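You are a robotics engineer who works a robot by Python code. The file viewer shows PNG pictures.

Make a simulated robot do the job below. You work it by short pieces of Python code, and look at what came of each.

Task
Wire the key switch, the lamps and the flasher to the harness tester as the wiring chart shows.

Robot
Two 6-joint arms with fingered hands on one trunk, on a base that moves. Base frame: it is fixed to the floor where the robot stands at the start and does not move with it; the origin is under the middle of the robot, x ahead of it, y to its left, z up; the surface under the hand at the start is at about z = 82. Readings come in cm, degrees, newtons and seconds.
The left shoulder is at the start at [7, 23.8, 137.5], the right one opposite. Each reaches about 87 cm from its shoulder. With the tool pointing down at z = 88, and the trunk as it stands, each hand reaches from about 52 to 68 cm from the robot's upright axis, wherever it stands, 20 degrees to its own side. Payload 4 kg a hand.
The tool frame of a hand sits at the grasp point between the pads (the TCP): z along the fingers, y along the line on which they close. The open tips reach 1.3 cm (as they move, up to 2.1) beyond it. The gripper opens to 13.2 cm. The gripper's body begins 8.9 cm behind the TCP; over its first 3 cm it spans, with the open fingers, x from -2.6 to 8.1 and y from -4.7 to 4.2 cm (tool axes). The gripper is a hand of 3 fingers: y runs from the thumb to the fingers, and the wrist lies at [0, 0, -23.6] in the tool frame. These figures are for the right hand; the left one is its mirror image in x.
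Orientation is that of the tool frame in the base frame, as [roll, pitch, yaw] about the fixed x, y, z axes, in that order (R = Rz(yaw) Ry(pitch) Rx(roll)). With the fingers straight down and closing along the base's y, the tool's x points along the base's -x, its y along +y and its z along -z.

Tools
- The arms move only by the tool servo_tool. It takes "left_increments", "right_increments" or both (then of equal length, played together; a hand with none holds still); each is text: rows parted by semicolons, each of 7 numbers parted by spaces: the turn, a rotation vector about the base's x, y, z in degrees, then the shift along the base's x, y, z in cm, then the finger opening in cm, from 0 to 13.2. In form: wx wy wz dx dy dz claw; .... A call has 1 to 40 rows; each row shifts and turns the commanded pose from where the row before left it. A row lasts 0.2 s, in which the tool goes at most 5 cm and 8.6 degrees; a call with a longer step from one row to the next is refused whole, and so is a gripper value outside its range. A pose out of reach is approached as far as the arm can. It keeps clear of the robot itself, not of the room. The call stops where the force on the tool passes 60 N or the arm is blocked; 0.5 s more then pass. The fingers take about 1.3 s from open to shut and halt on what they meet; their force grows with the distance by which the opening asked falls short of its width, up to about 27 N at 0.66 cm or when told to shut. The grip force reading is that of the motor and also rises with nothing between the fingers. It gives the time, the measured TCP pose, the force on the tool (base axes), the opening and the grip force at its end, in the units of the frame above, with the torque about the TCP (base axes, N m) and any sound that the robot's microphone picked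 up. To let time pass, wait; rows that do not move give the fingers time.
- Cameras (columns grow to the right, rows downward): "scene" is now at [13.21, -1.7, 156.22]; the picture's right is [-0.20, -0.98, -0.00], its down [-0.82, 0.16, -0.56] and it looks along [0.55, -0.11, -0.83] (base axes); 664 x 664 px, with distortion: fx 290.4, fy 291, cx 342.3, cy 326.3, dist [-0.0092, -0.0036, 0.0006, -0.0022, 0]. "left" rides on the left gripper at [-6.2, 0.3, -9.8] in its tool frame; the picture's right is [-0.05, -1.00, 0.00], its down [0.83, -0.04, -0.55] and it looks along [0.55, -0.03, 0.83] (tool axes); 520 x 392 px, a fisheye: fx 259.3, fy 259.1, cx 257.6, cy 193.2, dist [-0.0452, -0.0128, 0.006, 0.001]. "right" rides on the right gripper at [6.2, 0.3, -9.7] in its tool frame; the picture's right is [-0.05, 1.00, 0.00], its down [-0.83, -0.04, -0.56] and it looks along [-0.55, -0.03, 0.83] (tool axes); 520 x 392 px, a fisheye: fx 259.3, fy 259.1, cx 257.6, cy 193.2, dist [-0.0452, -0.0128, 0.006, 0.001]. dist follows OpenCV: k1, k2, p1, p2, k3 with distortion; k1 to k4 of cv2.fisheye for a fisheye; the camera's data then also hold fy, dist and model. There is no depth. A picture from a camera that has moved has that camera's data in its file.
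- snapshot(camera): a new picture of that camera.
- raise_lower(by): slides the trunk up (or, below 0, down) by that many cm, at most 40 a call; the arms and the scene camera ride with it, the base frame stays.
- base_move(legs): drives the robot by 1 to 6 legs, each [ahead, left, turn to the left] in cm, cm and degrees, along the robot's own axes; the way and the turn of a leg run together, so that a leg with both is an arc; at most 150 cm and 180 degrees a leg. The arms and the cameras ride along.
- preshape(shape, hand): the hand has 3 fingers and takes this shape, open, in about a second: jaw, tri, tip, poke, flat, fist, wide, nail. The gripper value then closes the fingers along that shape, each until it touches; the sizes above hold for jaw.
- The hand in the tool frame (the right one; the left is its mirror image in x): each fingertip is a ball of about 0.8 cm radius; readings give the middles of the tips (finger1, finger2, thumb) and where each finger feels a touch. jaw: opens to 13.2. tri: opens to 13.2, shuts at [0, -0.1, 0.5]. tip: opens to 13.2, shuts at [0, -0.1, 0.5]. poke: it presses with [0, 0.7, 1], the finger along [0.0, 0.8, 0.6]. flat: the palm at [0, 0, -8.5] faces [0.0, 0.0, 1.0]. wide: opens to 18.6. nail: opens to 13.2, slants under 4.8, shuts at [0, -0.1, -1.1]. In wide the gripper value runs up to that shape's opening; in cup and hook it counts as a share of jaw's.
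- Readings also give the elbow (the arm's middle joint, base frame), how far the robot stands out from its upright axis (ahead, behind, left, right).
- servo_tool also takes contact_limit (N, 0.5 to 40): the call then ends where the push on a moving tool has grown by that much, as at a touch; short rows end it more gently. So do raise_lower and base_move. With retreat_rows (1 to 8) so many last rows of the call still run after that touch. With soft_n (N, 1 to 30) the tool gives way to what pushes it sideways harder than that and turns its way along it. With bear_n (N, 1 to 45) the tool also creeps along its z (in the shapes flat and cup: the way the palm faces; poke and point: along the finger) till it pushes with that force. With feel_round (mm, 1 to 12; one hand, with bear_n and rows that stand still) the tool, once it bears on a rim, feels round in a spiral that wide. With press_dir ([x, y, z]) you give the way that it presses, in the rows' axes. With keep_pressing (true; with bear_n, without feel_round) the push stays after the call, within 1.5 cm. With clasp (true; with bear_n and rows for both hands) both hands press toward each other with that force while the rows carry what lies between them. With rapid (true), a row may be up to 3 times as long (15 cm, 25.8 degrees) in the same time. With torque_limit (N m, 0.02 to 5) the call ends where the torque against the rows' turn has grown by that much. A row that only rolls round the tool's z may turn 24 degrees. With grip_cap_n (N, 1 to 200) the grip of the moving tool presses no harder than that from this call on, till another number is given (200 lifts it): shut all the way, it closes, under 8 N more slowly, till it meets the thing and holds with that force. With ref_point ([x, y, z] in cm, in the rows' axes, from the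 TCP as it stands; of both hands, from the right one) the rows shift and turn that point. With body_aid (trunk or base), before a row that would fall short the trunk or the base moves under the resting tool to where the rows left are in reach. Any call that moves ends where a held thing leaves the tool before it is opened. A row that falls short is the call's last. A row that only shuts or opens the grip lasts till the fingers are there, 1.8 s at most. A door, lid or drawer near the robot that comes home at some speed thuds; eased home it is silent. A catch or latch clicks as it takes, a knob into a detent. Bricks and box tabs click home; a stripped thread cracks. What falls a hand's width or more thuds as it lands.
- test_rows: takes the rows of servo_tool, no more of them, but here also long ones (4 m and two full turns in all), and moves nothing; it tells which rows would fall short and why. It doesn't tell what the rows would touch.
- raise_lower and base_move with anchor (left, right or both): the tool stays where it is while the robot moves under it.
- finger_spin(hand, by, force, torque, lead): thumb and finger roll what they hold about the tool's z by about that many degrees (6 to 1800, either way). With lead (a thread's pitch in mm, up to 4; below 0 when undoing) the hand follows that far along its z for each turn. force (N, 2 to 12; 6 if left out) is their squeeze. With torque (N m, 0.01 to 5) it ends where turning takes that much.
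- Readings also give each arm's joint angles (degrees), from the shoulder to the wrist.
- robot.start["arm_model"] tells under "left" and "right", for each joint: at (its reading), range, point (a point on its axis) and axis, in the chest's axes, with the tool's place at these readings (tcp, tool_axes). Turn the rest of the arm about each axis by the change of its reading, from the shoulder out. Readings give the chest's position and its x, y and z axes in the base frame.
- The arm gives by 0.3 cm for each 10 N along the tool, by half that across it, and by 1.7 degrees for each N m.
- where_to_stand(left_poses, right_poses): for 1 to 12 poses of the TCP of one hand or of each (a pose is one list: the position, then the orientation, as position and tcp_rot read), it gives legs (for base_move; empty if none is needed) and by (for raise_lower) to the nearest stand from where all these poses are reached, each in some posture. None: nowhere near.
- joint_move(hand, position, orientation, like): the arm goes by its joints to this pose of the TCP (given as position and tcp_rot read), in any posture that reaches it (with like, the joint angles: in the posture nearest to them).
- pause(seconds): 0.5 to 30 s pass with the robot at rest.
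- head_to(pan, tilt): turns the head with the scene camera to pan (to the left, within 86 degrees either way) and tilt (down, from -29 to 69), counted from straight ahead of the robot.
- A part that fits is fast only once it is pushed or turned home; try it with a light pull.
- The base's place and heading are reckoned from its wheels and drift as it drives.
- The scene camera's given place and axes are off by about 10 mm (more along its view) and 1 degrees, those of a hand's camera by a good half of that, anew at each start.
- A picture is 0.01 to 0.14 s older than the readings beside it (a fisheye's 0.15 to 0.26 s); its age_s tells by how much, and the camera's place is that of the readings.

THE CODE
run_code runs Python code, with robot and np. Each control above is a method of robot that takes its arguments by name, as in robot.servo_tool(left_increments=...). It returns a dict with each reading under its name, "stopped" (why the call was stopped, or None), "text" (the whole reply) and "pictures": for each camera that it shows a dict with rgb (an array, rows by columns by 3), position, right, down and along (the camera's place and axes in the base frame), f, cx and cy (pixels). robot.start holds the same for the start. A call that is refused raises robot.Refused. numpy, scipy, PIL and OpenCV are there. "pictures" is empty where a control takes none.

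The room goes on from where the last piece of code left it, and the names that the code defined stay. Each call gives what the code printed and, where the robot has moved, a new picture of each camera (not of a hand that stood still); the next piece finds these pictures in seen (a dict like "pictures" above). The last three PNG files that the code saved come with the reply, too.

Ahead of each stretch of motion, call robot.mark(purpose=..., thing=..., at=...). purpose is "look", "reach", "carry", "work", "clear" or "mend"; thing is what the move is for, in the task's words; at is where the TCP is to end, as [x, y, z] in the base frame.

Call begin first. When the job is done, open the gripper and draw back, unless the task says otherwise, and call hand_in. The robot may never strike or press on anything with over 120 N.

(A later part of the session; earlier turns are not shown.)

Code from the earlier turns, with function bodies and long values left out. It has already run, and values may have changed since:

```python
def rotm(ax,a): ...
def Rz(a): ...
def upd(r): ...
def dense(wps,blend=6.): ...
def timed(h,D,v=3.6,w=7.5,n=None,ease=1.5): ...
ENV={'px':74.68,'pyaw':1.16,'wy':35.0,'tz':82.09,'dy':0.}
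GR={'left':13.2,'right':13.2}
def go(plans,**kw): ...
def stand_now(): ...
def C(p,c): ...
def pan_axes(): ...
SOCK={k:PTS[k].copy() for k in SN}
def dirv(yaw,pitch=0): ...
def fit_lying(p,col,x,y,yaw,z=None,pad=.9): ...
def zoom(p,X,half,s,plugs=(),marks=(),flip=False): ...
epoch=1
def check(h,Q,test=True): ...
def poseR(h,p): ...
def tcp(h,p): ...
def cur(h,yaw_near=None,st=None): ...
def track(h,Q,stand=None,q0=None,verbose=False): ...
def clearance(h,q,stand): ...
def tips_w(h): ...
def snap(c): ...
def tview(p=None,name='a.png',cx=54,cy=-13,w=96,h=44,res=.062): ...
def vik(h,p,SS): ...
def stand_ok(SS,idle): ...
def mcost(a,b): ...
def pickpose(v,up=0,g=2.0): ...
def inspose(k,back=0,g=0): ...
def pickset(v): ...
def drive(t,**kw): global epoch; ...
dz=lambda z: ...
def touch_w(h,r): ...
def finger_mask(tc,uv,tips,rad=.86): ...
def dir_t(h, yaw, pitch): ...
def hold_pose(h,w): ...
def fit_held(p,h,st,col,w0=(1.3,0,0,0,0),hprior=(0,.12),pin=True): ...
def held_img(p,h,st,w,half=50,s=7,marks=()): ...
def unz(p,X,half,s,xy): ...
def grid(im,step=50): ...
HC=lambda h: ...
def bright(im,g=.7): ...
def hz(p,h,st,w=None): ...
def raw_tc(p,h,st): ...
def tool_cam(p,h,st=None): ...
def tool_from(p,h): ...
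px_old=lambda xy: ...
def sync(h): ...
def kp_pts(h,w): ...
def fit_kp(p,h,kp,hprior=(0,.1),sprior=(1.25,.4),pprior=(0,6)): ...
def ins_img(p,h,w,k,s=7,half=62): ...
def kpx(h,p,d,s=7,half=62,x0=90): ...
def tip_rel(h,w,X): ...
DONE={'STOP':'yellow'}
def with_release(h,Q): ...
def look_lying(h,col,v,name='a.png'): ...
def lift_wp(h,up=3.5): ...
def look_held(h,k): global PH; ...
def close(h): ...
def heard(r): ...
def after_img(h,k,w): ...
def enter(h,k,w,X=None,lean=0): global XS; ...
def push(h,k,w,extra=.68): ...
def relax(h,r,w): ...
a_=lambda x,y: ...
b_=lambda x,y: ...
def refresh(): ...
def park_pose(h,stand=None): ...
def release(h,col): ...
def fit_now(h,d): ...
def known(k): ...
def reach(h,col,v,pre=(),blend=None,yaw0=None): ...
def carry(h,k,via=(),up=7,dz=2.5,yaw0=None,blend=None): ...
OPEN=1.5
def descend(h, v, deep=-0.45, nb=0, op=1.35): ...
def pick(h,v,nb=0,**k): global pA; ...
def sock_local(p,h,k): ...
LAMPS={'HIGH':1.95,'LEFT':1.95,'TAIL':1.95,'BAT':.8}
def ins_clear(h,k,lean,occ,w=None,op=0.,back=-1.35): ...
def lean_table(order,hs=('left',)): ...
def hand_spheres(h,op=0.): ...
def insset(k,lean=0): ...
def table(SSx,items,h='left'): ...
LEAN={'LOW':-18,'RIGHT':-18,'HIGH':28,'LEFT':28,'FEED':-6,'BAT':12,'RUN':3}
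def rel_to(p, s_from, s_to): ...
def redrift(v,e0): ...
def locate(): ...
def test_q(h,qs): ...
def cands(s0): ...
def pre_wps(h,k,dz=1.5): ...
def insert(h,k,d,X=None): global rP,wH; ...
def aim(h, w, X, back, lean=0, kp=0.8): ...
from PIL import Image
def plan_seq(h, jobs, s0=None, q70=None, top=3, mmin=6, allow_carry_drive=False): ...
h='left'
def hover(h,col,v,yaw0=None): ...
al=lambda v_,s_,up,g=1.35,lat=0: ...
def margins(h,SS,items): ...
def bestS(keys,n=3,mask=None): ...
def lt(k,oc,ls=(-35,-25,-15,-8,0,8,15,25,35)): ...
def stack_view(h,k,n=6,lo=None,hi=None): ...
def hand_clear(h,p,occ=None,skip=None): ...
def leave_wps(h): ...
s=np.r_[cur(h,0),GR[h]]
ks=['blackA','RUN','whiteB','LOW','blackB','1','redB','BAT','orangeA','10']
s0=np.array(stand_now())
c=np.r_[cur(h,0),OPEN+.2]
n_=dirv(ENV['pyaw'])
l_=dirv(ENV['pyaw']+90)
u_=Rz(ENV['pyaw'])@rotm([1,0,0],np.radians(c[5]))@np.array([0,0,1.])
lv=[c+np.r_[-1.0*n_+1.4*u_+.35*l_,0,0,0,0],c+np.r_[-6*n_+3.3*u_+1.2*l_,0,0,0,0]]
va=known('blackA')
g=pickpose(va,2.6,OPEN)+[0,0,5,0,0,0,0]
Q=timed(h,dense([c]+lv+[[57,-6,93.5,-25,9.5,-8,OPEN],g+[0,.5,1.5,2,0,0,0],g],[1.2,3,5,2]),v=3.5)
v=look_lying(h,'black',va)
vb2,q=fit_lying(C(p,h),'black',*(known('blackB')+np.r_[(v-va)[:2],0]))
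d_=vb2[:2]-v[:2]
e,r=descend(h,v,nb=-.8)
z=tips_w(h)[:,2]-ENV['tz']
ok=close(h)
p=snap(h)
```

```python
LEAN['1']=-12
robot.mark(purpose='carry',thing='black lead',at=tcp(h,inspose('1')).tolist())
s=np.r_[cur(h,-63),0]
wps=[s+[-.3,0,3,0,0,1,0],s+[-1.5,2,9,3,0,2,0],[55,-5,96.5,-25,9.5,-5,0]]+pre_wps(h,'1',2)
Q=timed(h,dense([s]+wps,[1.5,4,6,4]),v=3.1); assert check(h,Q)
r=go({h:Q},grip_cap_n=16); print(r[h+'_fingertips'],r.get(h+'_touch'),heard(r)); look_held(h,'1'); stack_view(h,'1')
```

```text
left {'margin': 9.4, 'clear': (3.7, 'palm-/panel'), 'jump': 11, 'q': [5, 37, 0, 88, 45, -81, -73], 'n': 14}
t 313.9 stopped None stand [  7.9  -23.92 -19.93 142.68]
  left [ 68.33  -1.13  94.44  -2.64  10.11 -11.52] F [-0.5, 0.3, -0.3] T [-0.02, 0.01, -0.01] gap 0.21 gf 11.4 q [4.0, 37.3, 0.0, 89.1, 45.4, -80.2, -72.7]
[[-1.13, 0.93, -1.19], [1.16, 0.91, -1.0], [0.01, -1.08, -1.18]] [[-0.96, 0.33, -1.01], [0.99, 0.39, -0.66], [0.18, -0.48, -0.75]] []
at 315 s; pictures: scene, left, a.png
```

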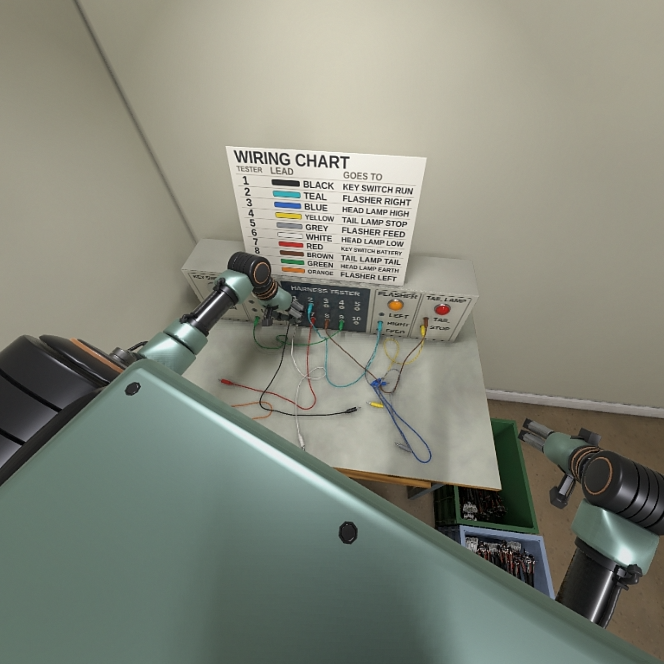

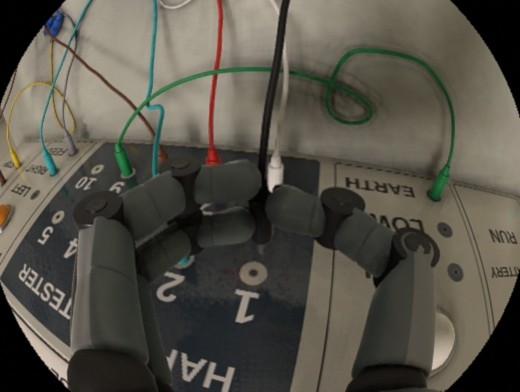

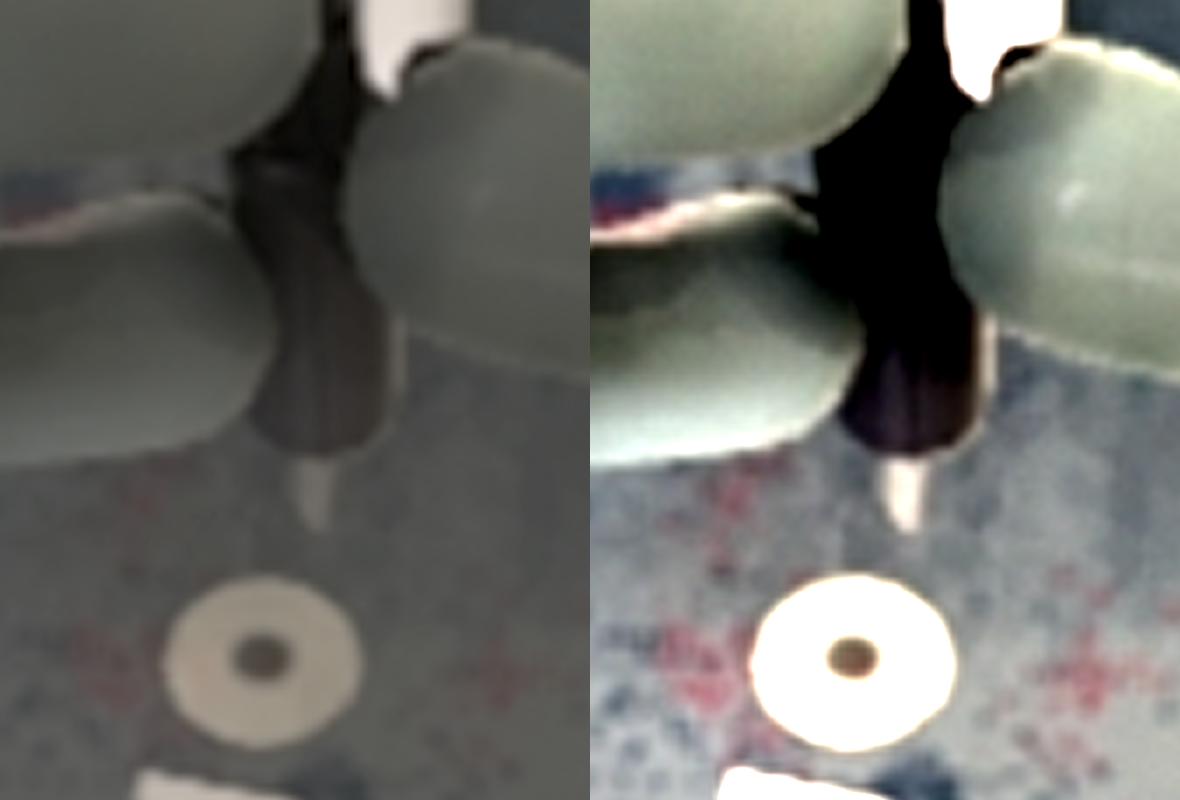

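```python
insert('left','1',{'tip':(320,533),'front':(320,459),'neck':(305,163)})
```

```text
hold [ 1.08 -0.07  0.12  4.71  3.64] res [ 0.43 -0.75 -0.62  1.09  0.47 -0.43 -0.14 -0.28  0.61  0.47]
panel shift [0.38 0.08 0.1 ] ['1', '5', '10', 'HIGH', 'LOW'] rms 0.5
tip rel [-2.02  0.48 -0.11]
t 316.9 stopped None stand [  7.85 -23.94 -19.93 142.68]
  left [ 70.62  -1.46  94.66  -3.6    7.57 -12.1 ] F [-2.1, -0.4, 0.0] T [-0.01, -0.03, -0.02] gap 0.19 gf 16.1 q [11.8, 34.5, 0.0, 80.7, 44.0, -84.2, -78.3]
entered [ 0.34 -0.04 -0.01] []
t 318.6 stopped None stand [  7.32 -23.84 -19.92 142.76]
  left [ 71.71  -1.49  94.8   -3.49   7.06 -12.11] F [-16.2, -0.4, 0.3] T [0.0, -0.06, 0.04] gap 0.11 gf 24.9 q [15.2, 33.2, 0.0, 76.4, 42.8, -84.8, -80.3]
pushed [ 1.29 -0.07 -0.1 ] ['heard: snap'] [[-1.13, 0.93, -1.19], [1.11, 1.0, -1.04], [0.02, -1.0, -1.16]]
t 319.9 stopped None stand [  7.94 -24.   -19.94 142.72]
  left [ 71.69  -1.5   94.83  -3.68   7.57 -12.  ] F [-1.2, -1.3, -0.7] T [0.02, -0.01, 0.02] gap 0.1 gf 23.6 q [13.9, 33.8, 0.0, 78.3, 43.3, -84.4, -79.5]
relaxed [ 1.25 -0.08  0.  ] []
SEATED
at 320 s; pictures: scene, left, a.png
```

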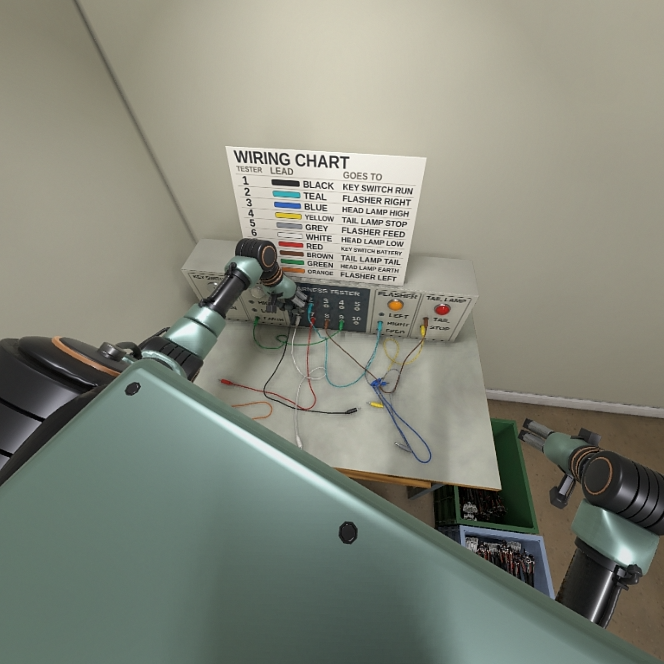

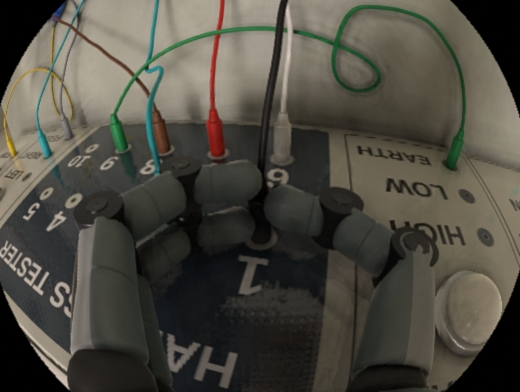

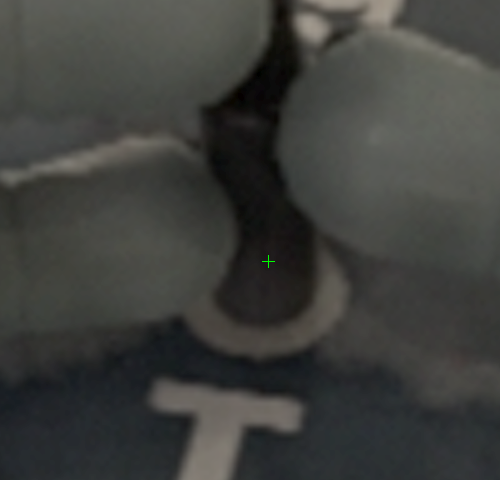

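```python
release(h,'black')
p=tview(cx=50,cy=-6,w=50,h=36,res=.04)
s0=np.array([stand_now()])
for yw in(195,205,215): print(yw,[vik(h,p_,s0) for p_ in pickset(np.array([38.9,-10.5,yw]))])
```

```text
released [[-1.16, 1.65, -1.15], [1.21, 1.69, -1.12], [0.03, -1.87, -1.13]] []
195 [(array([24.06]), array([[-23.74,   5.22,  -0.  , 106.92,  10.4 , -90.94, 126.18]])), (array([12.25]), array([[ -25.1 ,    7.21,   -0.  ,  120.52,   12.57, -102.75,  129.55]]))]
205 [(array([25.69]), array([[-24.71,   6.73,  -0.  , 107.46,  13.05, -89.31, 136.49]])), (array([14.23]), array([[ -26.2 ,    9.35,   -0.  ,  121.08,   15.73, -100.77,  140.74]]))]
215 [(array([25.27]), array([[-25.87,   8.06,  -0.  , 108.09,  15.28, -87.39, 146.73]])), (array([16.55]), array([[-27.52,  11.26,  -0.  , 121.76,  18.33, -98.45, 151.74]]))]
at 321 s; pictures: scene, left, a.png
```

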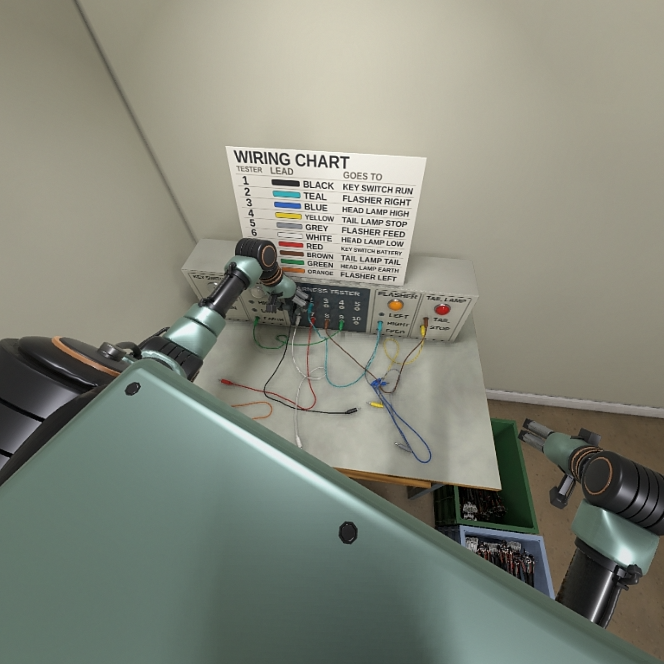

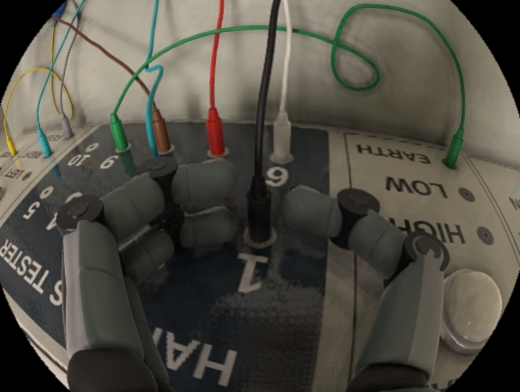

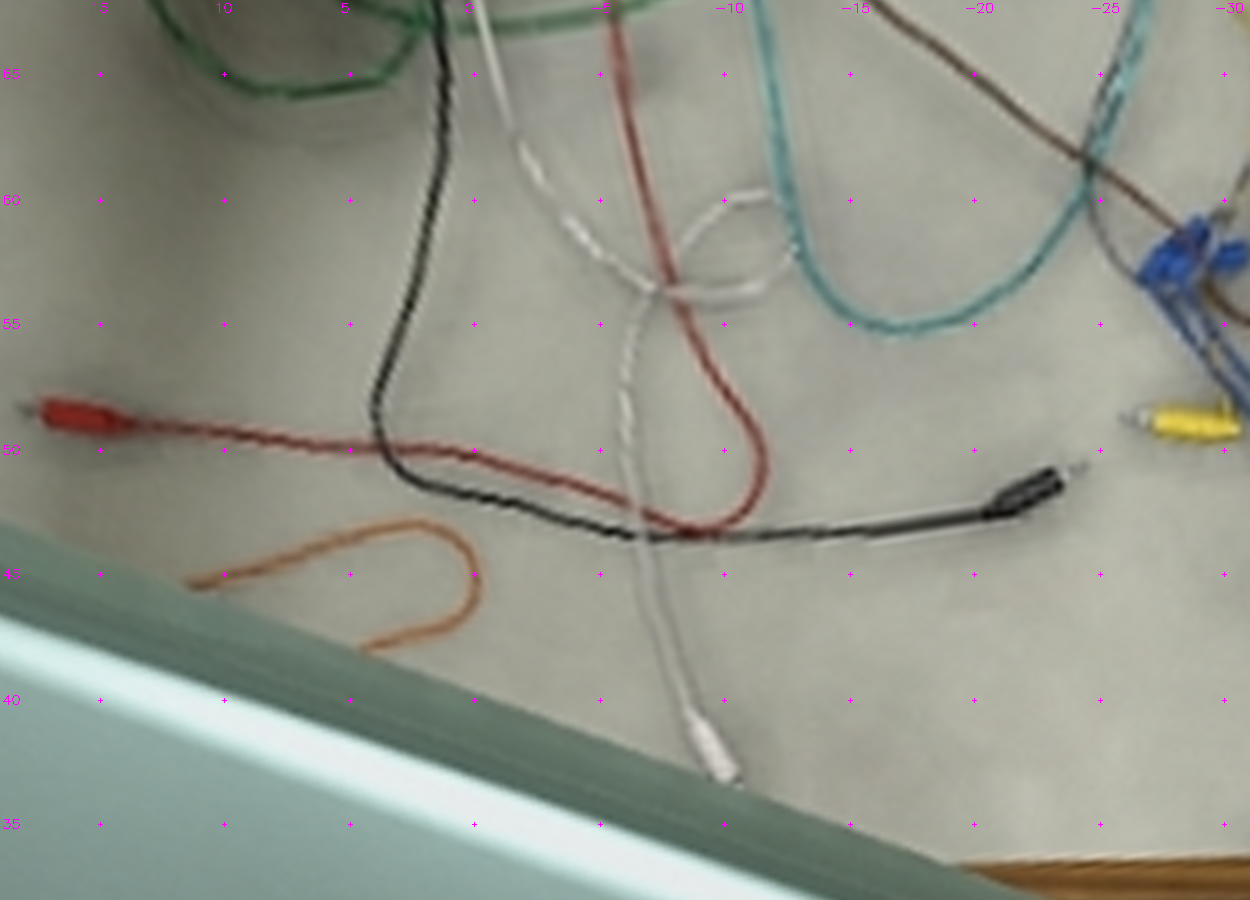

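```python
vw=np.array([37.9,-9.7,210.])
v=reach(h,'white',vw,pre=leave_wps(h)+[[50,-4,95,110,9.5,0,OPEN]],blend=[1.5,4,8,3],yaw0=0)
```

```text
left {'margin': 2.7, 'clear': (0.2, 'palm-/panel'), 'jump': 11, 'q': [-28, 10, 0, 113, 16, -91, 143], 'n': 33}
t 328.5 stopped None stand [  7.77 -23.79 -19.93 142.81]
  left [  38.41   -9.29   84.97 -150.03    9.6    -0.2 ] F [0.6, 0.3, 0.7] T [0.0, 0.02, 0.01] gap 1.68 gf 0.1 q [-28.3, 9.4, 0.0, 113.6, 16.0, -91.0, 143.5]
plug [ 37.61  -9.83 210.67] q 0.82 moved [-0.29 -0.13  0.67]
at 328 s; pictures: scene, left, a.png
```

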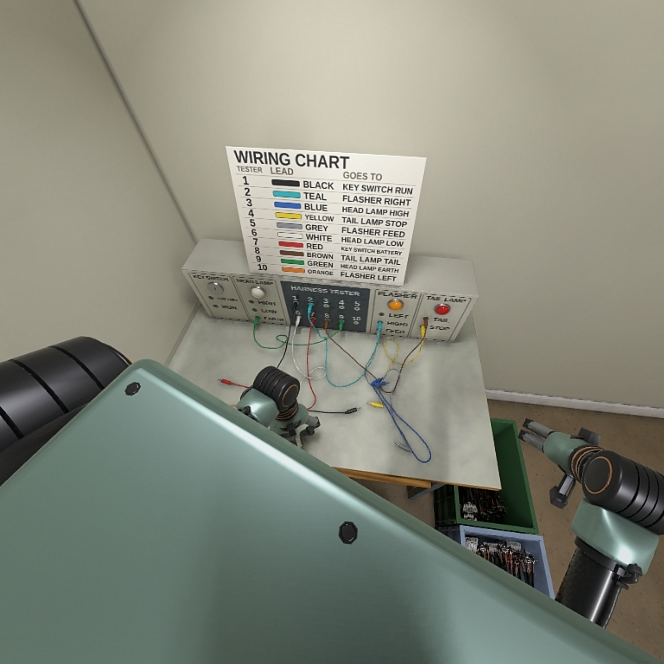

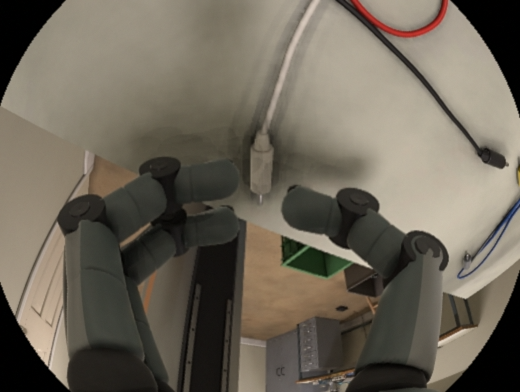

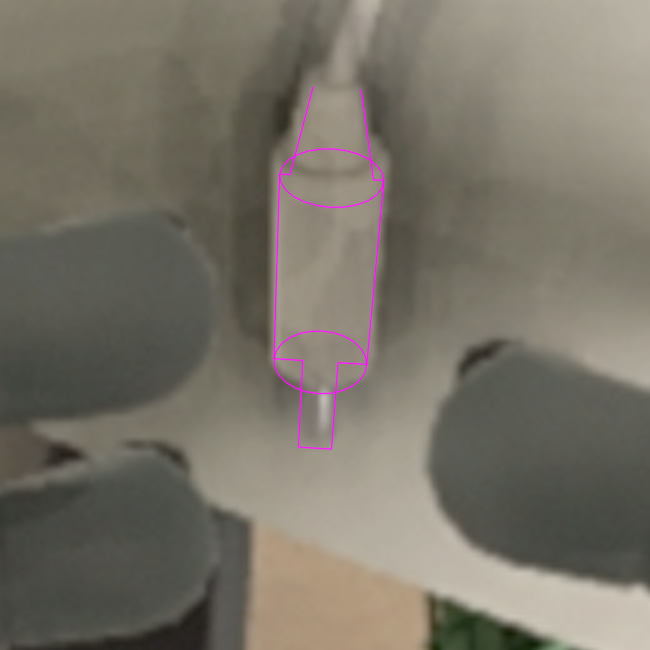

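```python
v[:2]-=.17*dirv(v[2])[:2]; v[2]+=1.5
pick(h,v)
carry('left','LOW',via=[[50,3,90.5,110,9.5,-3,0]],up=6,dz=2.5,blend=[4,8,4],yaw0=212); stack_view(h,'LOW')
```

```text
t 330.1 stopped None stand [  7.75 -23.84 -19.93 142.71]
  left [  38.76   -8.99   82.22 -148.      9.1     0.  ] F [-1.4, 0.1, 5.0] T [0.1, -0.06, 0.03] gap 1.29 gf 0.1 q [-27.0, 9.1, 0.0, 107.8, 15.7, -86.0, 143.9]
  off [ 0.04  0.06 -0.27 -0.14 -0.39  0.05] tips z [82.74 83.03 82.96] touch [[39.45, -7.26, 82.0], None, [39.7, -9.62, 81.97]]
  closed [[-1.19, 1.02, -1.2], [1.24, 1.07, -1.1], [-0.03, -1.2, -1.29]] F [-0.6, -0.4, 4.3] gf 7.9 [[39.46, -7.26, 82.16], [37.67, -9.16, 82.69], [39.08, -9.38, 82.79]]
left {'margin': 13.0, 'clear': (3.7, 'palm-/panel'), 'jump': 16, 'q': [3, 48, 0, 62, 70, -66, -99], 'n': 33}
t 338.1 stopped None stand [  7.92 -23.76 -19.93 142.72]
  left [ 68.25  12.89  88.95  -2.51  10.75 -18.3 ] F [-0.5, 0.5, -0.2] T [0.0, -0.03, 0.01] gap 0.28 gf 11.2 q [2.3, 48.1, 0.0, 61.3, 71.7, -65.0, -100.2]
[[-1.23, 0.9, -1.22], [1.24, 0.97, -1.02], [0.1, -1.08, -1.22]] [[-1.01, 0.24, -0.99], [1.07, 0.39, -0.62], [0.22, -0.46, -0.7]] []
at 338 s; pictures: scene, left, a.png
```

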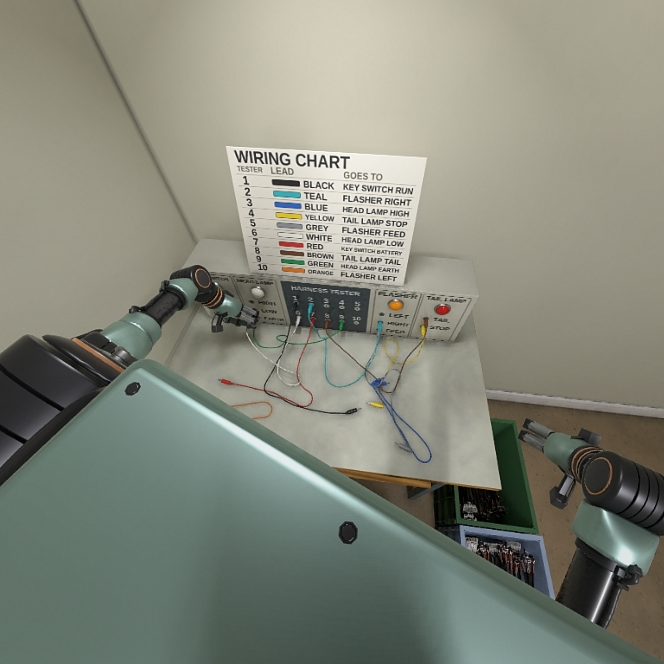

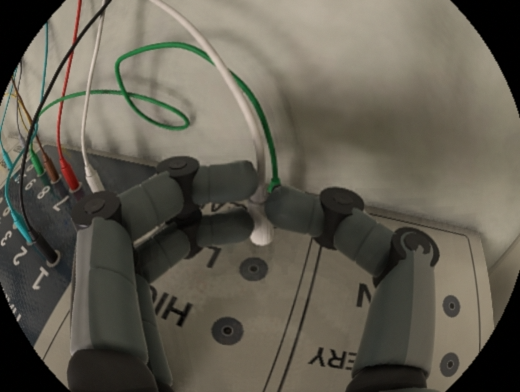

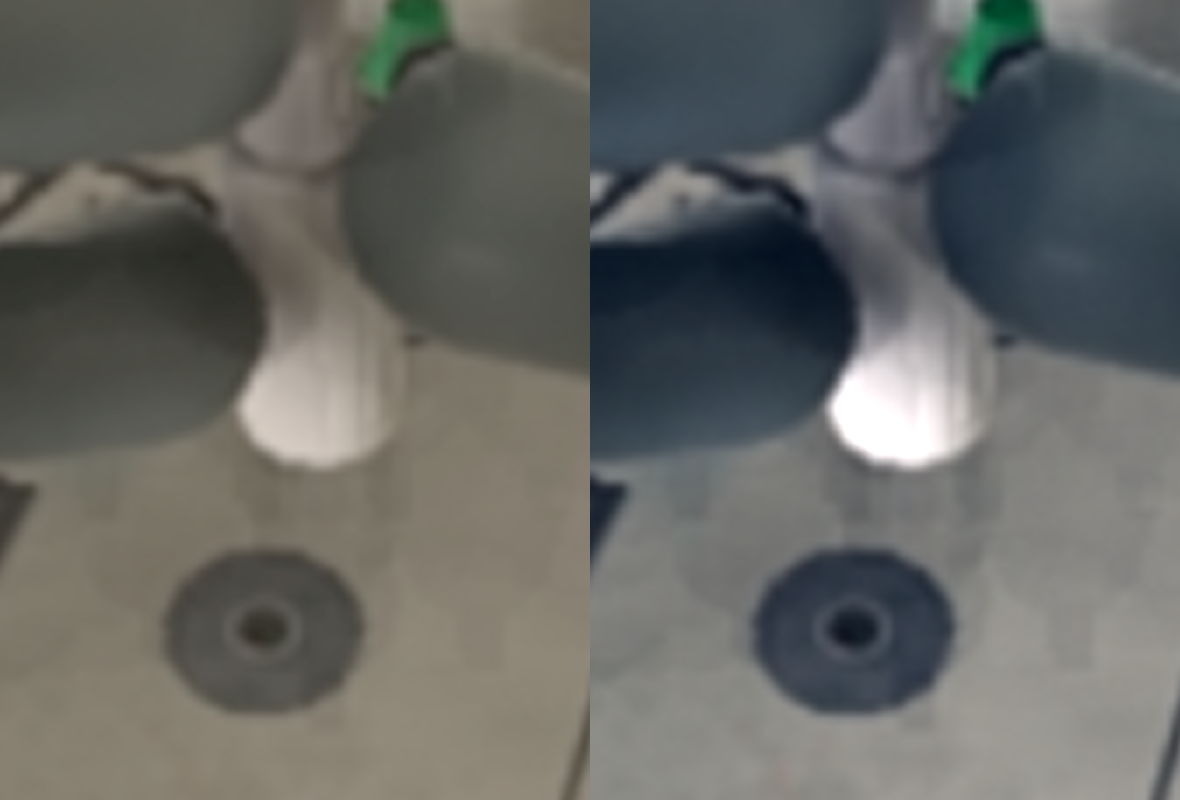

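```python
def stack_view(h,k,n=8,y0=480,y1=545):
    ps=[snap(h) for _ in range(n)]; p=dict(ps[0]); p['rgb']=np.mean([q['rgb'].astype(np.float32) for q in ps],0).astype(np.float32)
    tc=tool_cam(p,h); im=zoom(tc,hold_pose(h,[3,0,0,0,0])[0],62,7)[:800,140:730]
    reg=im[y0:y1,240:400]; m=reg.mean((0,1)); sd=reg.std((0,1)).mean()
    en=np.clip(128+(im-m)*42/sd,0,255)
    Image.fromarray(np.hstack([bright(np.clip(im,0,255).astype(np.uint8)),en.astype(np.uint8)])).save('a.png')
stack_view(h,'LOW',12,y1=538)
```

```text
at 338 s; pictures: a.png
```

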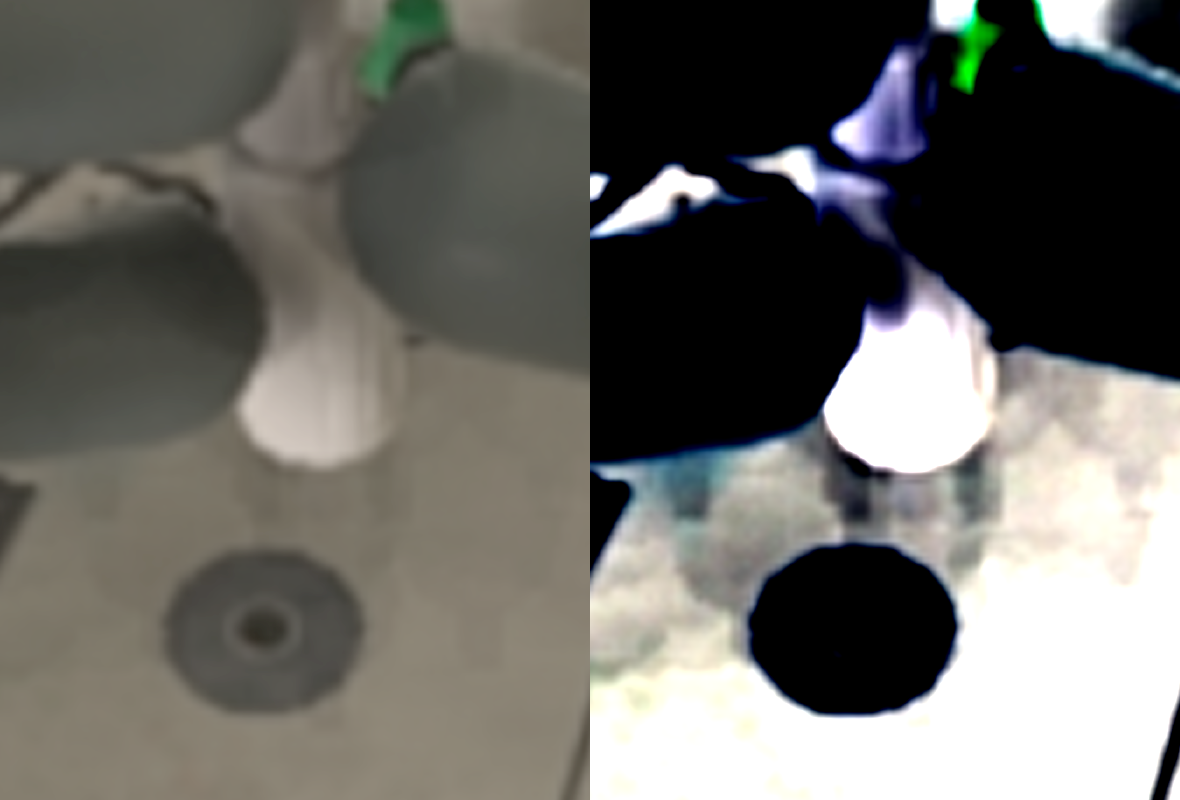

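```python
d={'tip':(327,534),'front':(321,464),'neck':(299,173)}
w=fit_now(h,d); print(ins_clear(h,'LOW',-18,list(DONE),w=w),ins_clear(h,'LOW',-18,list(DONE),w=w,op=.7))
insert('left','LOW',d)
```

```text
hold [ 1.13 -0.11  0.14  6.06  2.88] res [ 0.18 -0.63 -0.28  0.92  0.24 -0.36 -0.12 -0.19  0.48  0.61]
((0.733959456797479, 'lamp'), 0.5329689262200028) ((0.7089597672671, 'lamp'), 0.6068138310024)
hold [ 1.13 -0.11  0.14  6.06  2.88] res [ 0.18 -0.63 -0.28  0.92  0.24 -0.36 -0.12 -0.19  0.48  0.61]
panel shift [ 0.2  -0.04  0.09] ['RUN', 'HIGH', 'LOW'] rms 0.4
tip rel [-1.54  0.5  -0.17]
t 340.2 stopped None stand [  7.89 -23.77 -19.93 142.72]
  left [ 70.29  12.78  89.24  -4.75   9.15 -17.98] F [-2.1, 0.3, 0.0] T [-0.01, 0.02, 0.01] gap 0.24 gf 15.9 q [11.7, 45.2, 0.0, 52.8, 66.4, -70.5, -105.8]
entered [0.37 0.02 0.02] []
t 341.7 stopped None stand [  7.48 -23.85 -19.92 142.74]
  left [ 71.37  12.72  89.31  -4.47   8.62 -17.91] F [-13.0, 0.1, -0.3] T [-0.02, -0.03, 0.02] gap 0.09 gf 25.3 q [17.3, 43.4, 0.0, 46.2, 63.5, -71.5, -108.8]
pushed [ 1.58  0.21 -0.03] ['heard: snap'] [[-1.24, 0.84, -1.12], [1.24, 0.97, -1.02], [0.0, -1.02, -1.06]]
t 342.4 stopped None stand [  7.83 -23.85 -19.96 142.74]
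  left [ 71.35  12.7   89.33  -4.61   9.05 -17.99] F [-5.5, -0.9, 0.3] T [-0.01, 0.0, 0.09] gap 0.09 gf 25.0 q [15.3, 44.1, 0.0, 48.7, 64.6, -71.1, -107.6]
relaxed [ 1.39  0.13 -0.1 ] []
SEATED
at 342 s; pictures: scene, left, a.png
```

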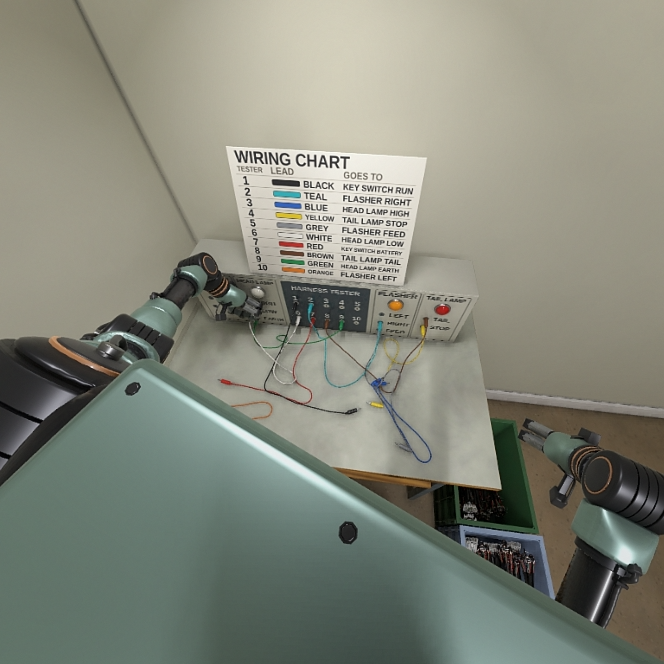

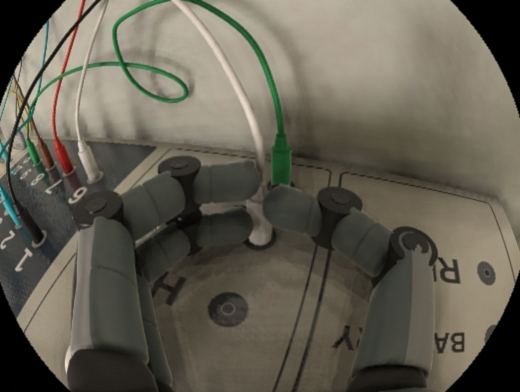

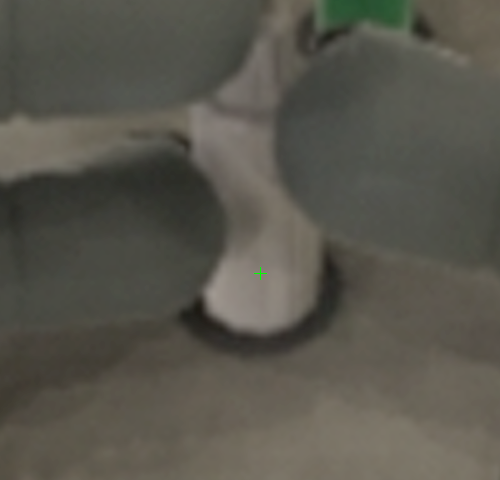

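```python
release(h,'white')
p=tview(cx=50,cy=-10,w=60,h=36,res=.045)
vk,q=fit_lying(C(p,'scene'),'black',48.5,-22,-60); print(vk,q)
s=np.r_[cur(h,0),GR[h]]; g=pickpose(vk,2.6,OPEN)
Q=timed(h,dense([s]+leave_wps(h)+[[55,-2,93,-30,9.5,-5,OPEN],g+[0,1.5,3,0,0,0,0],g,pickpose(vk,-.3,OPEN)],[1.5,4,8,2,1]),v=3.6)
print([hand_clear(h,p_,skip='LOW') for p_ in Q[:5]]); print(check(h,Q)); print(vik(h,pickpose(vk),np.array([stand_now()])))
```

```text
released [[-1.22, 1.6, -1.11], [1.2, 1.68, -1.13], [0.01, -1.76, -1.28]] []
[ 48.13 -22.31 -66.9 ] 0.7598719422250935
[(0.52, 'lamp'), (0.48, 'lamp'), (2.53, 'lamp'), (5.6, 'lamp'), (8.22, 'lamp')]
left {'margin': 1.2, 'clear': (0.4, 'hand/panel'), 'jump': 13, 'q': [-13, -9, 0, 97, -2, -78, -139], 'n': 16}
left hand would fall short: row 15 (row 15: the arm would meet the robot's body; short by 2.0 cm and 0.0 degrees; another posture of the arm reaches the last pose; with body_aid the robot looks for a place from which the rows are in reach)
left fingertips at the last pose, as now bent (base frame): [[45.7, -20.9, 82.8], [46.6, -23.1, 83.2], [49.2, -20.7, 83.1]]
False
(array([2.01]), array([[ -13.97,   -9.66,   -0.  ,   98.91,   -2.23,  -78.73, -139.5 ]]))
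at 345 s; pictures: scene, left, a.png
```

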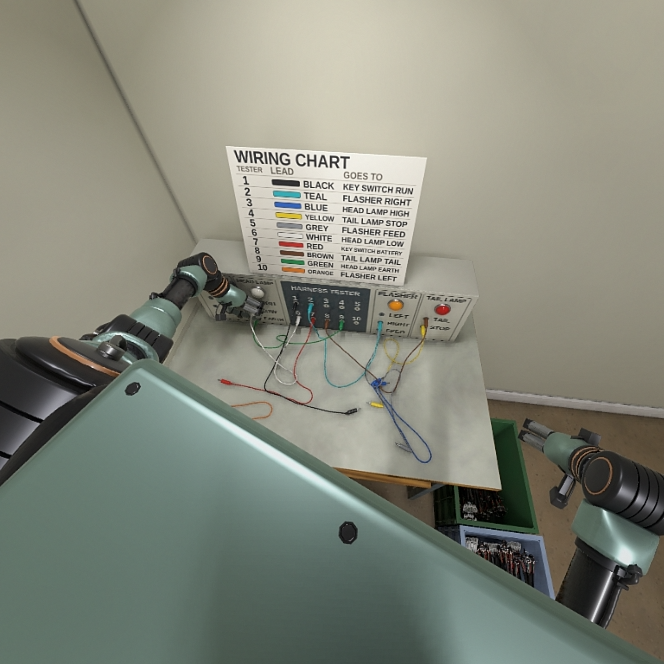

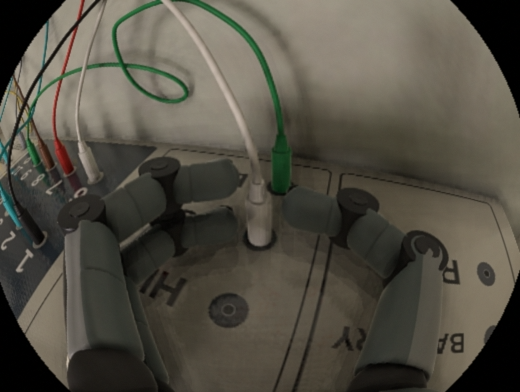

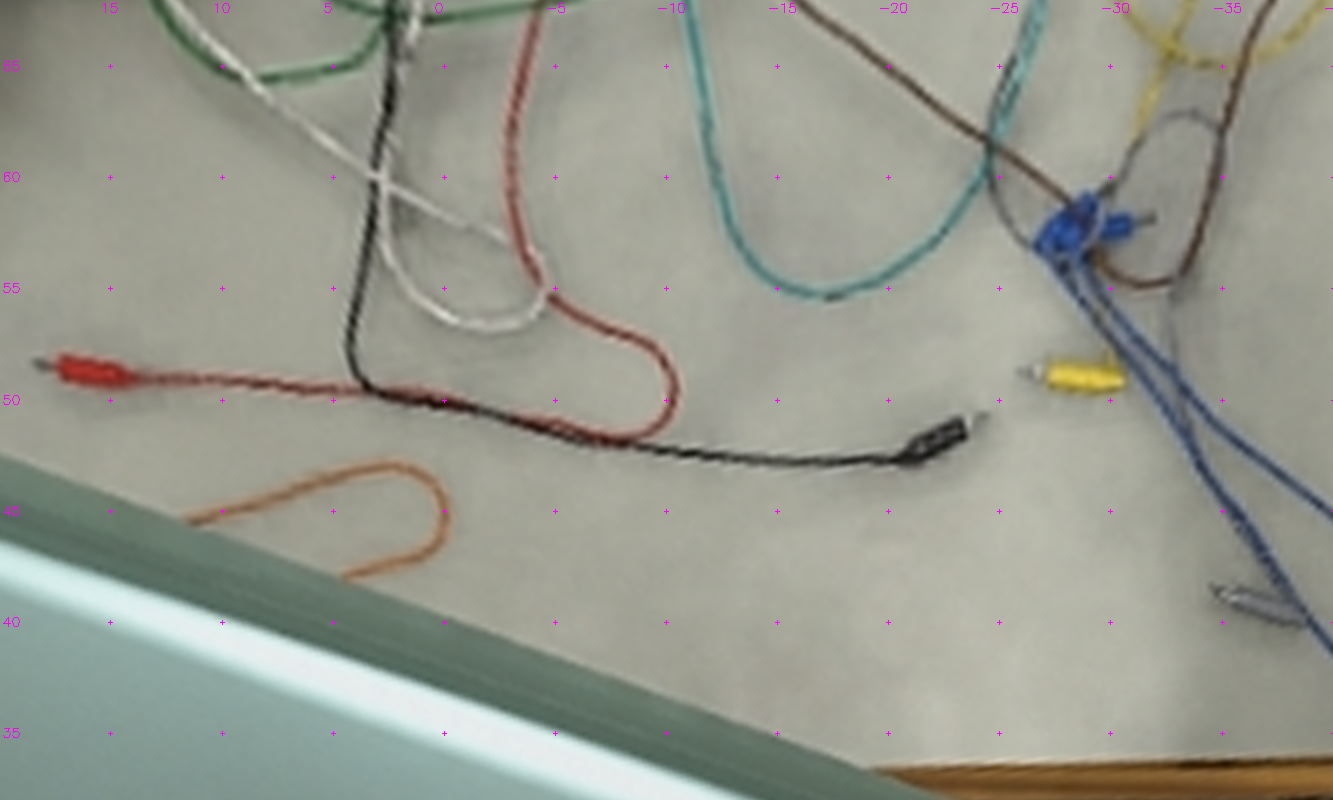

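```python
ZS=[136,139,142.7,145,147.7]
g_=np.meshgrid(np.arange(-4,19,1.),np.arange(-38,-8,1.),np.arange(-50,1,2.5),ZS,indexing='ij'); SS=np.stack([a.ravel() for a in g_],1); okS=stand_ok(SS,'right')
items=[('blackB',vk),'RUN','redB','BAT','orangeA','10','LEFT','HIGH','3','4','5',('blue',np.array([57.5,-28,-70.])),('blue0',np.array([52,-20,30.])),('yellow',np.array([51,-28.7,87.])),('grey',np.array([41,-36.5,72.])),('orangeB2',np.array([38.5,20.,104.]))]
M=margins(h,SS,items)
def jobm(a,b): return np.where(okS,np.minimum(M[a],M[b]),-99).reshape(-1,len(ZS))
JB={'black':jobm('blackB','RUN'),'red':jobm('redB','BAT'),'or10':jobm('orangeA','10'),'orL':jobm('orangeB2','LEFT'),'blueH':jobm('blue','HIGH'),'blue3':jobm('blue','3'),'yellow':jobm('yellow','4'),'grey':jobm('grey','5'),'LEFT':jobm('LEFT','LEFT')}
B3=SS[::len(ZS),:3]
def bestJ(js,n=3):
    m=np.min([JB[j].max(1) for j in js],0); print(js)
    for i in np.argsort(-m)[:n]: print('  ',B3[i].tolist(),'min %.0f'%m[i],{j:(int(JB[j][i].max()),ZS[JB[j][i].argmax()]) for j in JB if JB[j][i].max()>0})
bestJ(['black','red','or10']); bestJ(['black','red','blueH','blue3']); bestJ(['or10','orL']); bestJ(['LEFT','blueH','blue3','yellow']); bestJ(['LEFT','blueH','blue3','yellow','grey']); bestJ(['yellow','grey']); bestJ(['LEFT','black','red'])
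```

```text
['black', 'red', 'or10']
   [10.0, -33.0, -15.0] min 11 {'black': (11, 136), 'red': (16, 142.7), 'or10': (12, 147.7), 'blueH': (10, 147.7), 'blue3': (10, 147.7)}
   [8.0, -31.0, -17.5] min 11 {'black': (10, 136), 'red': (15, 142.7), 'or10': (11, 147.7), 'blueH': (11, 147.7), 'blue3': (11, 147.7)}
   [10.0, -32.0, -15.0] min 11 {'black': (10, 136), 'red': (18, 142.7), 'or10': (12, 147.7), 'blueH': (7, 147.7), 'blue3': (7, 147.7)}
['black', 'red', 'blueH', 'blue3']
   [0.0, -13.0, -37.5] min 18 {'black': (17, 142.7), 'red': (20, 147.7), 'blueH': (20, 139), 'blue3': (19, 145), 'yellow': (0, 147.7)}
   [4.0, -20.0, -32.5] min 18 {'black': (17, 142.7), 'red': (20, 147.7), 'blueH': (19, 142.7), 'blue3': (19, 142.7), 'LEFT': (7, 139)}
   [2.0, -17.0, -35.0] min 18 {'black': (17, 142.7), 'red': (20, 147.7), 'blueH': (20, 142.7), 'blue3': (19, 145), 'LEFT': (1, 136)}
['or10', 'orL']
   [7.0, -32.0, -20.0] min 1 {'black': (7, 136), 'red': (11, 142.7), 'or10': (8, 147.7), 'orL': (1, 147.7), 'blueH': (18, 142.7), 'blue3': (18, 142.7), 'LEFT': (2, 147.7)}
   [8.0, -31.0, -20.0] min -0 {'black': (12, 136), 'red': (17, 142.7), 'or10': (4, 147.7), 'blueH': (15, 147.7), 'blue3': (15, 147.7)}
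   [7.0, -31.0, -20.0] min -1 {'black': (10, 136), 'red': (13, 142.7), 'or10': (7, 147.7), 'blueH': (16, 142.7), 'blue3': (16, 142.7)}
['LEFT', 'blueH', 'blue3', 'yellow']
   [4.0, -29.0, -37.5] min 18 {'blueH': (23, 147.7), 'blue3': (37, 147.7), 'yellow': (19, 147.7), 'LEFT': (17, 147.7)}
   [4.0, -30.0, -37.5] min 18 {'blueH': (21, 147.7), 'blue3': (38, 147.7), 'yellow': (19, 147.7), 'LEFT': (17, 147.7)}
   [5.0, -29.0, -37.5] min 17 {'blueH': (18, 147.7), 'blue3': (37, 147.7), 'yellow': (17, 147.7), 'LEFT': (16, 147.7)}
['LEFT', 'blueH', 'blue3', 'yellow', 'grey']
   [-2.0, -29.0, -47.5] min 12 {'blueH': (12, 147.7), 'blue3': (30, 147.7), 'yellow': (22, 147.7), 'grey': (13, 147.7), 'LEFT': (16, 145)}
   [-4.0, -25.0, -50.0] min 12 {'blueH': (11, 147.7), 'blue3': (29, 145), 'yellow': (22, 147.7), 'grey': (14, 147.7), 'LEFT': (12, 142.7)}
   [-4.0, -29.0, -45.0] min 12 {'blueH': (12, 145), 'blue3': (31, 142.7), 'yellow': (22, 147.7), 'grey': (12, 147.7), 'LEFT': (11, 142.7)}
['yellow', 'grey']
   [-3.0, -30.0, -50.0] min 20 {'blueH': (7, 147.7), 'blue3': (12, 147.7), 'yellow': (24, 147.7), 'grey': (20, 147.7), 'LEFT': (17, 145)}
   [-4.0, -30.0, -50.0] min 20 {'blueH': (0, 147.7), 'blue3': (23, 147.7), 'yellow': (24, 147.7), 'grey': (20, 147.7), 'LEFT': (15, 142.7)}
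   [-4.0, -29.0, -50.0] min 20 {'blueH': (3, 147.7), 'blue3': (26, 147.7), 'yellow': (24, 147.7), 'grey': (19, 147.7), 'LEFT': (15, 142.7)}
['LEFT', 'black', 'red']
   [5.0, -24.0, -32.5] min 12 {'black': (12, 142.7), 'red': (16, 147.7), 'blueH': (25, 145), 'blue3': (25, 145), 'yellow': (0, 147.7), 'LEFT': (12, 142.7)}
   [5.0, -23.0, -32.5] min 11 {'black': (14, 142.7), 'red': (18, 147.7), 'blueH': (23, 142.7), 'blue3': (23, 145), 'LEFT': (10, 142.7)}
   [4.0, -23.0, -35.0] min 11 {'black': (10, 142.7), 'red': (14, 147.7), 'blueH': (28, 145), 'blue3': (28, 145), 'yellow': (4, 147.7), 'LEFT': (12, 142.7)}
at 345 s; pictures: none, as the robot has not moved
```

```python
for b in((10,-33,-15),(10,-31.5,-16),(9,-31,-17.5),(9,-29.5,-17.5),(10,-30,-17.5)):
    print(b,stand_ok(np.array([np.r_[b,140]]),'right'))
    for z in(136,139,141,143,147.7):
        m=margins(h,np.array([np.r_[b,z]]),items); print('   ',z,{k:int(m[k][0]) for k in('blackB','RUN','redB','BAT','orangeA','10','orangeB2','HIGH','3','blue')})
```

```text
(10, -33, -15) [ True]
    136 {'blackB': 11, 'RUN': 13, 'redB': -99, 'BAT': 25, 'orangeA': -99, '10': 13, 'orangeB2': -99, 'HIGH': 23, '3': 7, 'blue': 7}
    139 {'blackB': 16, 'RUN': 6, 'redB': -99, 'BAT': 21, 'orangeA': -99, '10': 16, 'orangeB2': -99, 'HIGH': 27, '3': 11, 'blue': 8}
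    141 {'blackB': 17, 'RUN': -3, 'redB': 21, 'BAT': 19, 'orangeA': -99, '10': 16, 'orangeB2': -99, 'HIGH': 30, '3': 14, 'blue': 8}
    143 {'blackB': 17, 'RUN': -99, 'redB': 29, 'BAT': 15, 'orangeA': -99, '10': 16, 'orangeB2': -99, 'HIGH': 32, '3': 17, 'blue': 9}
    147.7 {'blackB': 17, 'RUN': -99, 'redB': 34, 'BAT': 2, 'orangeA': 12, '10': 16, 'orangeB2': 6, 'HIGH': 27, '3': 25, 'blue': 10}
(10, -31.5, -16) [ True]
    136 {'blackB': 10, 'RUN': 17, 'redB': -99, 'BAT': -99, 'orangeA': -99, '10': 13, 'orangeB2': -99, 'HIGH': 21, '3': 6, 'blue': 4}
    139 {'blackB': 13, 'RUN': 12, 'redB': -99, 'BAT': 25, 'orangeA': -99, '10': 14, 'orangeB2': -99, 'HIGH': 26, '3': 10, 'blue': 5}
    141 {'blackB': 13, 'RUN': 6, 'redB': 18, 'BAT': 22, 'orangeA': -99, '10': 14, 'orangeB2': -99, 'HIGH': 29, '3': 14, 'blue': 6}
    143 {'blackB': 13, 'RUN': -2, 'redB': 27, 'BAT': 19, 'orangeA': -99, '10': 15, 'orangeB2': -99, 'HIGH': 31, '3': 17, 'blue': 7}
    147.7 {'blackB': 14, 'RUN': -99, 'redB': 36, 'BAT': 8, 'orangeA': 9, '10': 15, 'orangeB2': 4, 'HIGH': 29, '3': 24, 'blue': 8}
(9, -31, -17.5) [ True]
    136 {'blackB': 11, 'RUN': 16, 'redB': -99, 'BAT': -99, 'orangeA': -99, '10': 13, 'orangeB2': -99, 'HIGH': 22, '3': 7, 'blue': 8}
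    139 {'blackB': 16, 'RUN': 10, 'redB': -99, 'BAT': 24, 'orangeA': -99, '10': 17, 'orangeB2': -99, 'HIGH': 26, '3': 11, 'blue': 8}
    141 {'blackB': 16, 'RUN': 5, 'redB': 15, 'BAT': 21, 'orangeA': -99, '10': 17, 'orangeB2': -99, 'HIGH': 29, '3': 14, 'blue': 9}
    143 {'blackB': 16, 'RUN': -99, 'redB': 26, 'BAT': 18, 'orangeA': -99, '10': 17, 'orangeB2': -99, 'HIGH': 32, '3': 17, 'blue': 9}
    147.7 {'blackB': 16, 'RUN': -99, 'redB': 35, 'BAT': 7, 'orangeA': 8, '10': 17, 'orangeB2': 3, 'HIGH': 28, '3': 25, 'blue': 10}
(9, -29.5, -17.5) [ True]
    136 {'blackB': 8, 'RUN': 19, 'redB': -99, 'BAT': -99, 'orangeA': -99, '10': 13, 'orangeB2': -99, 'HIGH': 20, '3': 5, 'blue': 3}
    139 {'blackB': 9, 'RUN': 14, 'redB': -99, 'BAT': 26, 'orangeA': -99, '10': 14, 'orangeB2': -99, 'HIGH': 24, '3': 10, 'blue': 4}
    141 {'blackB': 10, 'RUN': 10, 'redB': 20, 'BAT': 24, 'orangeA': -99, '10': 14, 'orangeB2': -99, 'HIGH': 27, '3': 13, 'blue': 5}
    143 {'blackB': 10, 'RUN': 4, 'redB': 28, 'BAT': 21, 'orangeA': -99, '10': 14, 'orangeB2': -99, 'HIGH': 30, '3': 16, 'blue': 5}
    147.7 {'blackB': 11, 'RUN': -99, 'redB': 37, 'BAT': 11, 'orangeA': 8, '10': 14, 'orangeB2': 5, 'HIGH': 29, '3': 24, 'blue': 7}
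(10, -30, -17.5) [ True]
    136 {'blackB': 9, 'RUN': 21, 'redB': -99, 'BAT': -99, 'orangeA': -99, '10': 12, 'orangeB2': -99, 'HIGH': 20, '3': 6, 'blue': 3}
    139 {'blackB': 10, 'RUN': 16, 'redB': -99, 'BAT': -99, 'orangeA': -99, '10': 14, 'orangeB2': -99, 'HIGH': 24, '3': 10, 'blue': 4}
    141 {'blackB': 10, 'RUN': 12, 'redB': -99, 'BAT': 25, 'orangeA': -99, '10': 14, 'orangeB2': -99, 'HIGH': 27, '3': 13, 'blue': 5}
    143 {'blackB': 11, 'RUN': 7, 'redB': 23, 'BAT': 22, 'orangeA': -99, '10': 14, 'orangeB2': -99, 'HIGH': 30, '3': 16, 'blue': 6}
    147.7 {'blackB': 12, 'RUN': -99, 'redB': 34, 'BAT': 13, 'orangeA': 5, '10': 14, 'orangeB2': 2, 'HIGH': 31, '3': 24, 'blue': 7}
at 345 s; pictures: none, as the robot has not moved
```

```python
ST=(9.5,-32,-16.5,stand_now()[3]); e0=epoch
robot.mark(purpose='reach',thing='black lead',at=tcp(h,pickpose(vk)).tolist())
s=np.r_[cur(h,0),GR[h]]; g=np.r_[53,-4,94,-40,9.5,0,OPEN]
Q=timed(h,dense([s]+leave_wps(h)+[g],[1.5,4]),v=3.6); t=track(h,Q); print(clearance(h,np.array(t['q'],float),ST),rel_to(g,stand_now(),ST)); assert check(h,Q)
go({h:Q}); drive(ST); p=locate(); vk=redrift(vk,e0); print(vk)
tview(p,cx=53,cy=-8,w=90,h=44,res=.062);
```

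```text
(np.float64(14.333737808550945), 'fin/table') [ 53.31  -9.53  94.   -36.57   9.5    0.     1.5 ]
left {'margin': 25.6, 'clear': (0.4, 'hand/panel'), 'jump': 12, 'q': [-20, 36, 0, 118, 34, -84, -94], 'n': 10}
t 347.9 stopped None stand [  7.87 -23.81 -19.93 142.71]
  left [ 52.89  -4.11  94.08 -40.42   9.4   -0.1 ] F [0.3, -0.5, -0.3] T [0.0, -0.03, 0.0] gap 1.61 gf 0.0 q [-20.5, 37.1, 0.0, 119.1, 35.0, -83.9, -93.3]
drive None [  9.45 -32.24 -16.63 142.74] [9.64, -32.5, -16.8]
reloc n 12 drift [-0.06  0.24 -0.48] change [-0.2   0.27 -0.24] rms 1.0
[ 48.3  -22.42 -66.66]
at 350 s; pictures: scene, right, left, a.png
```

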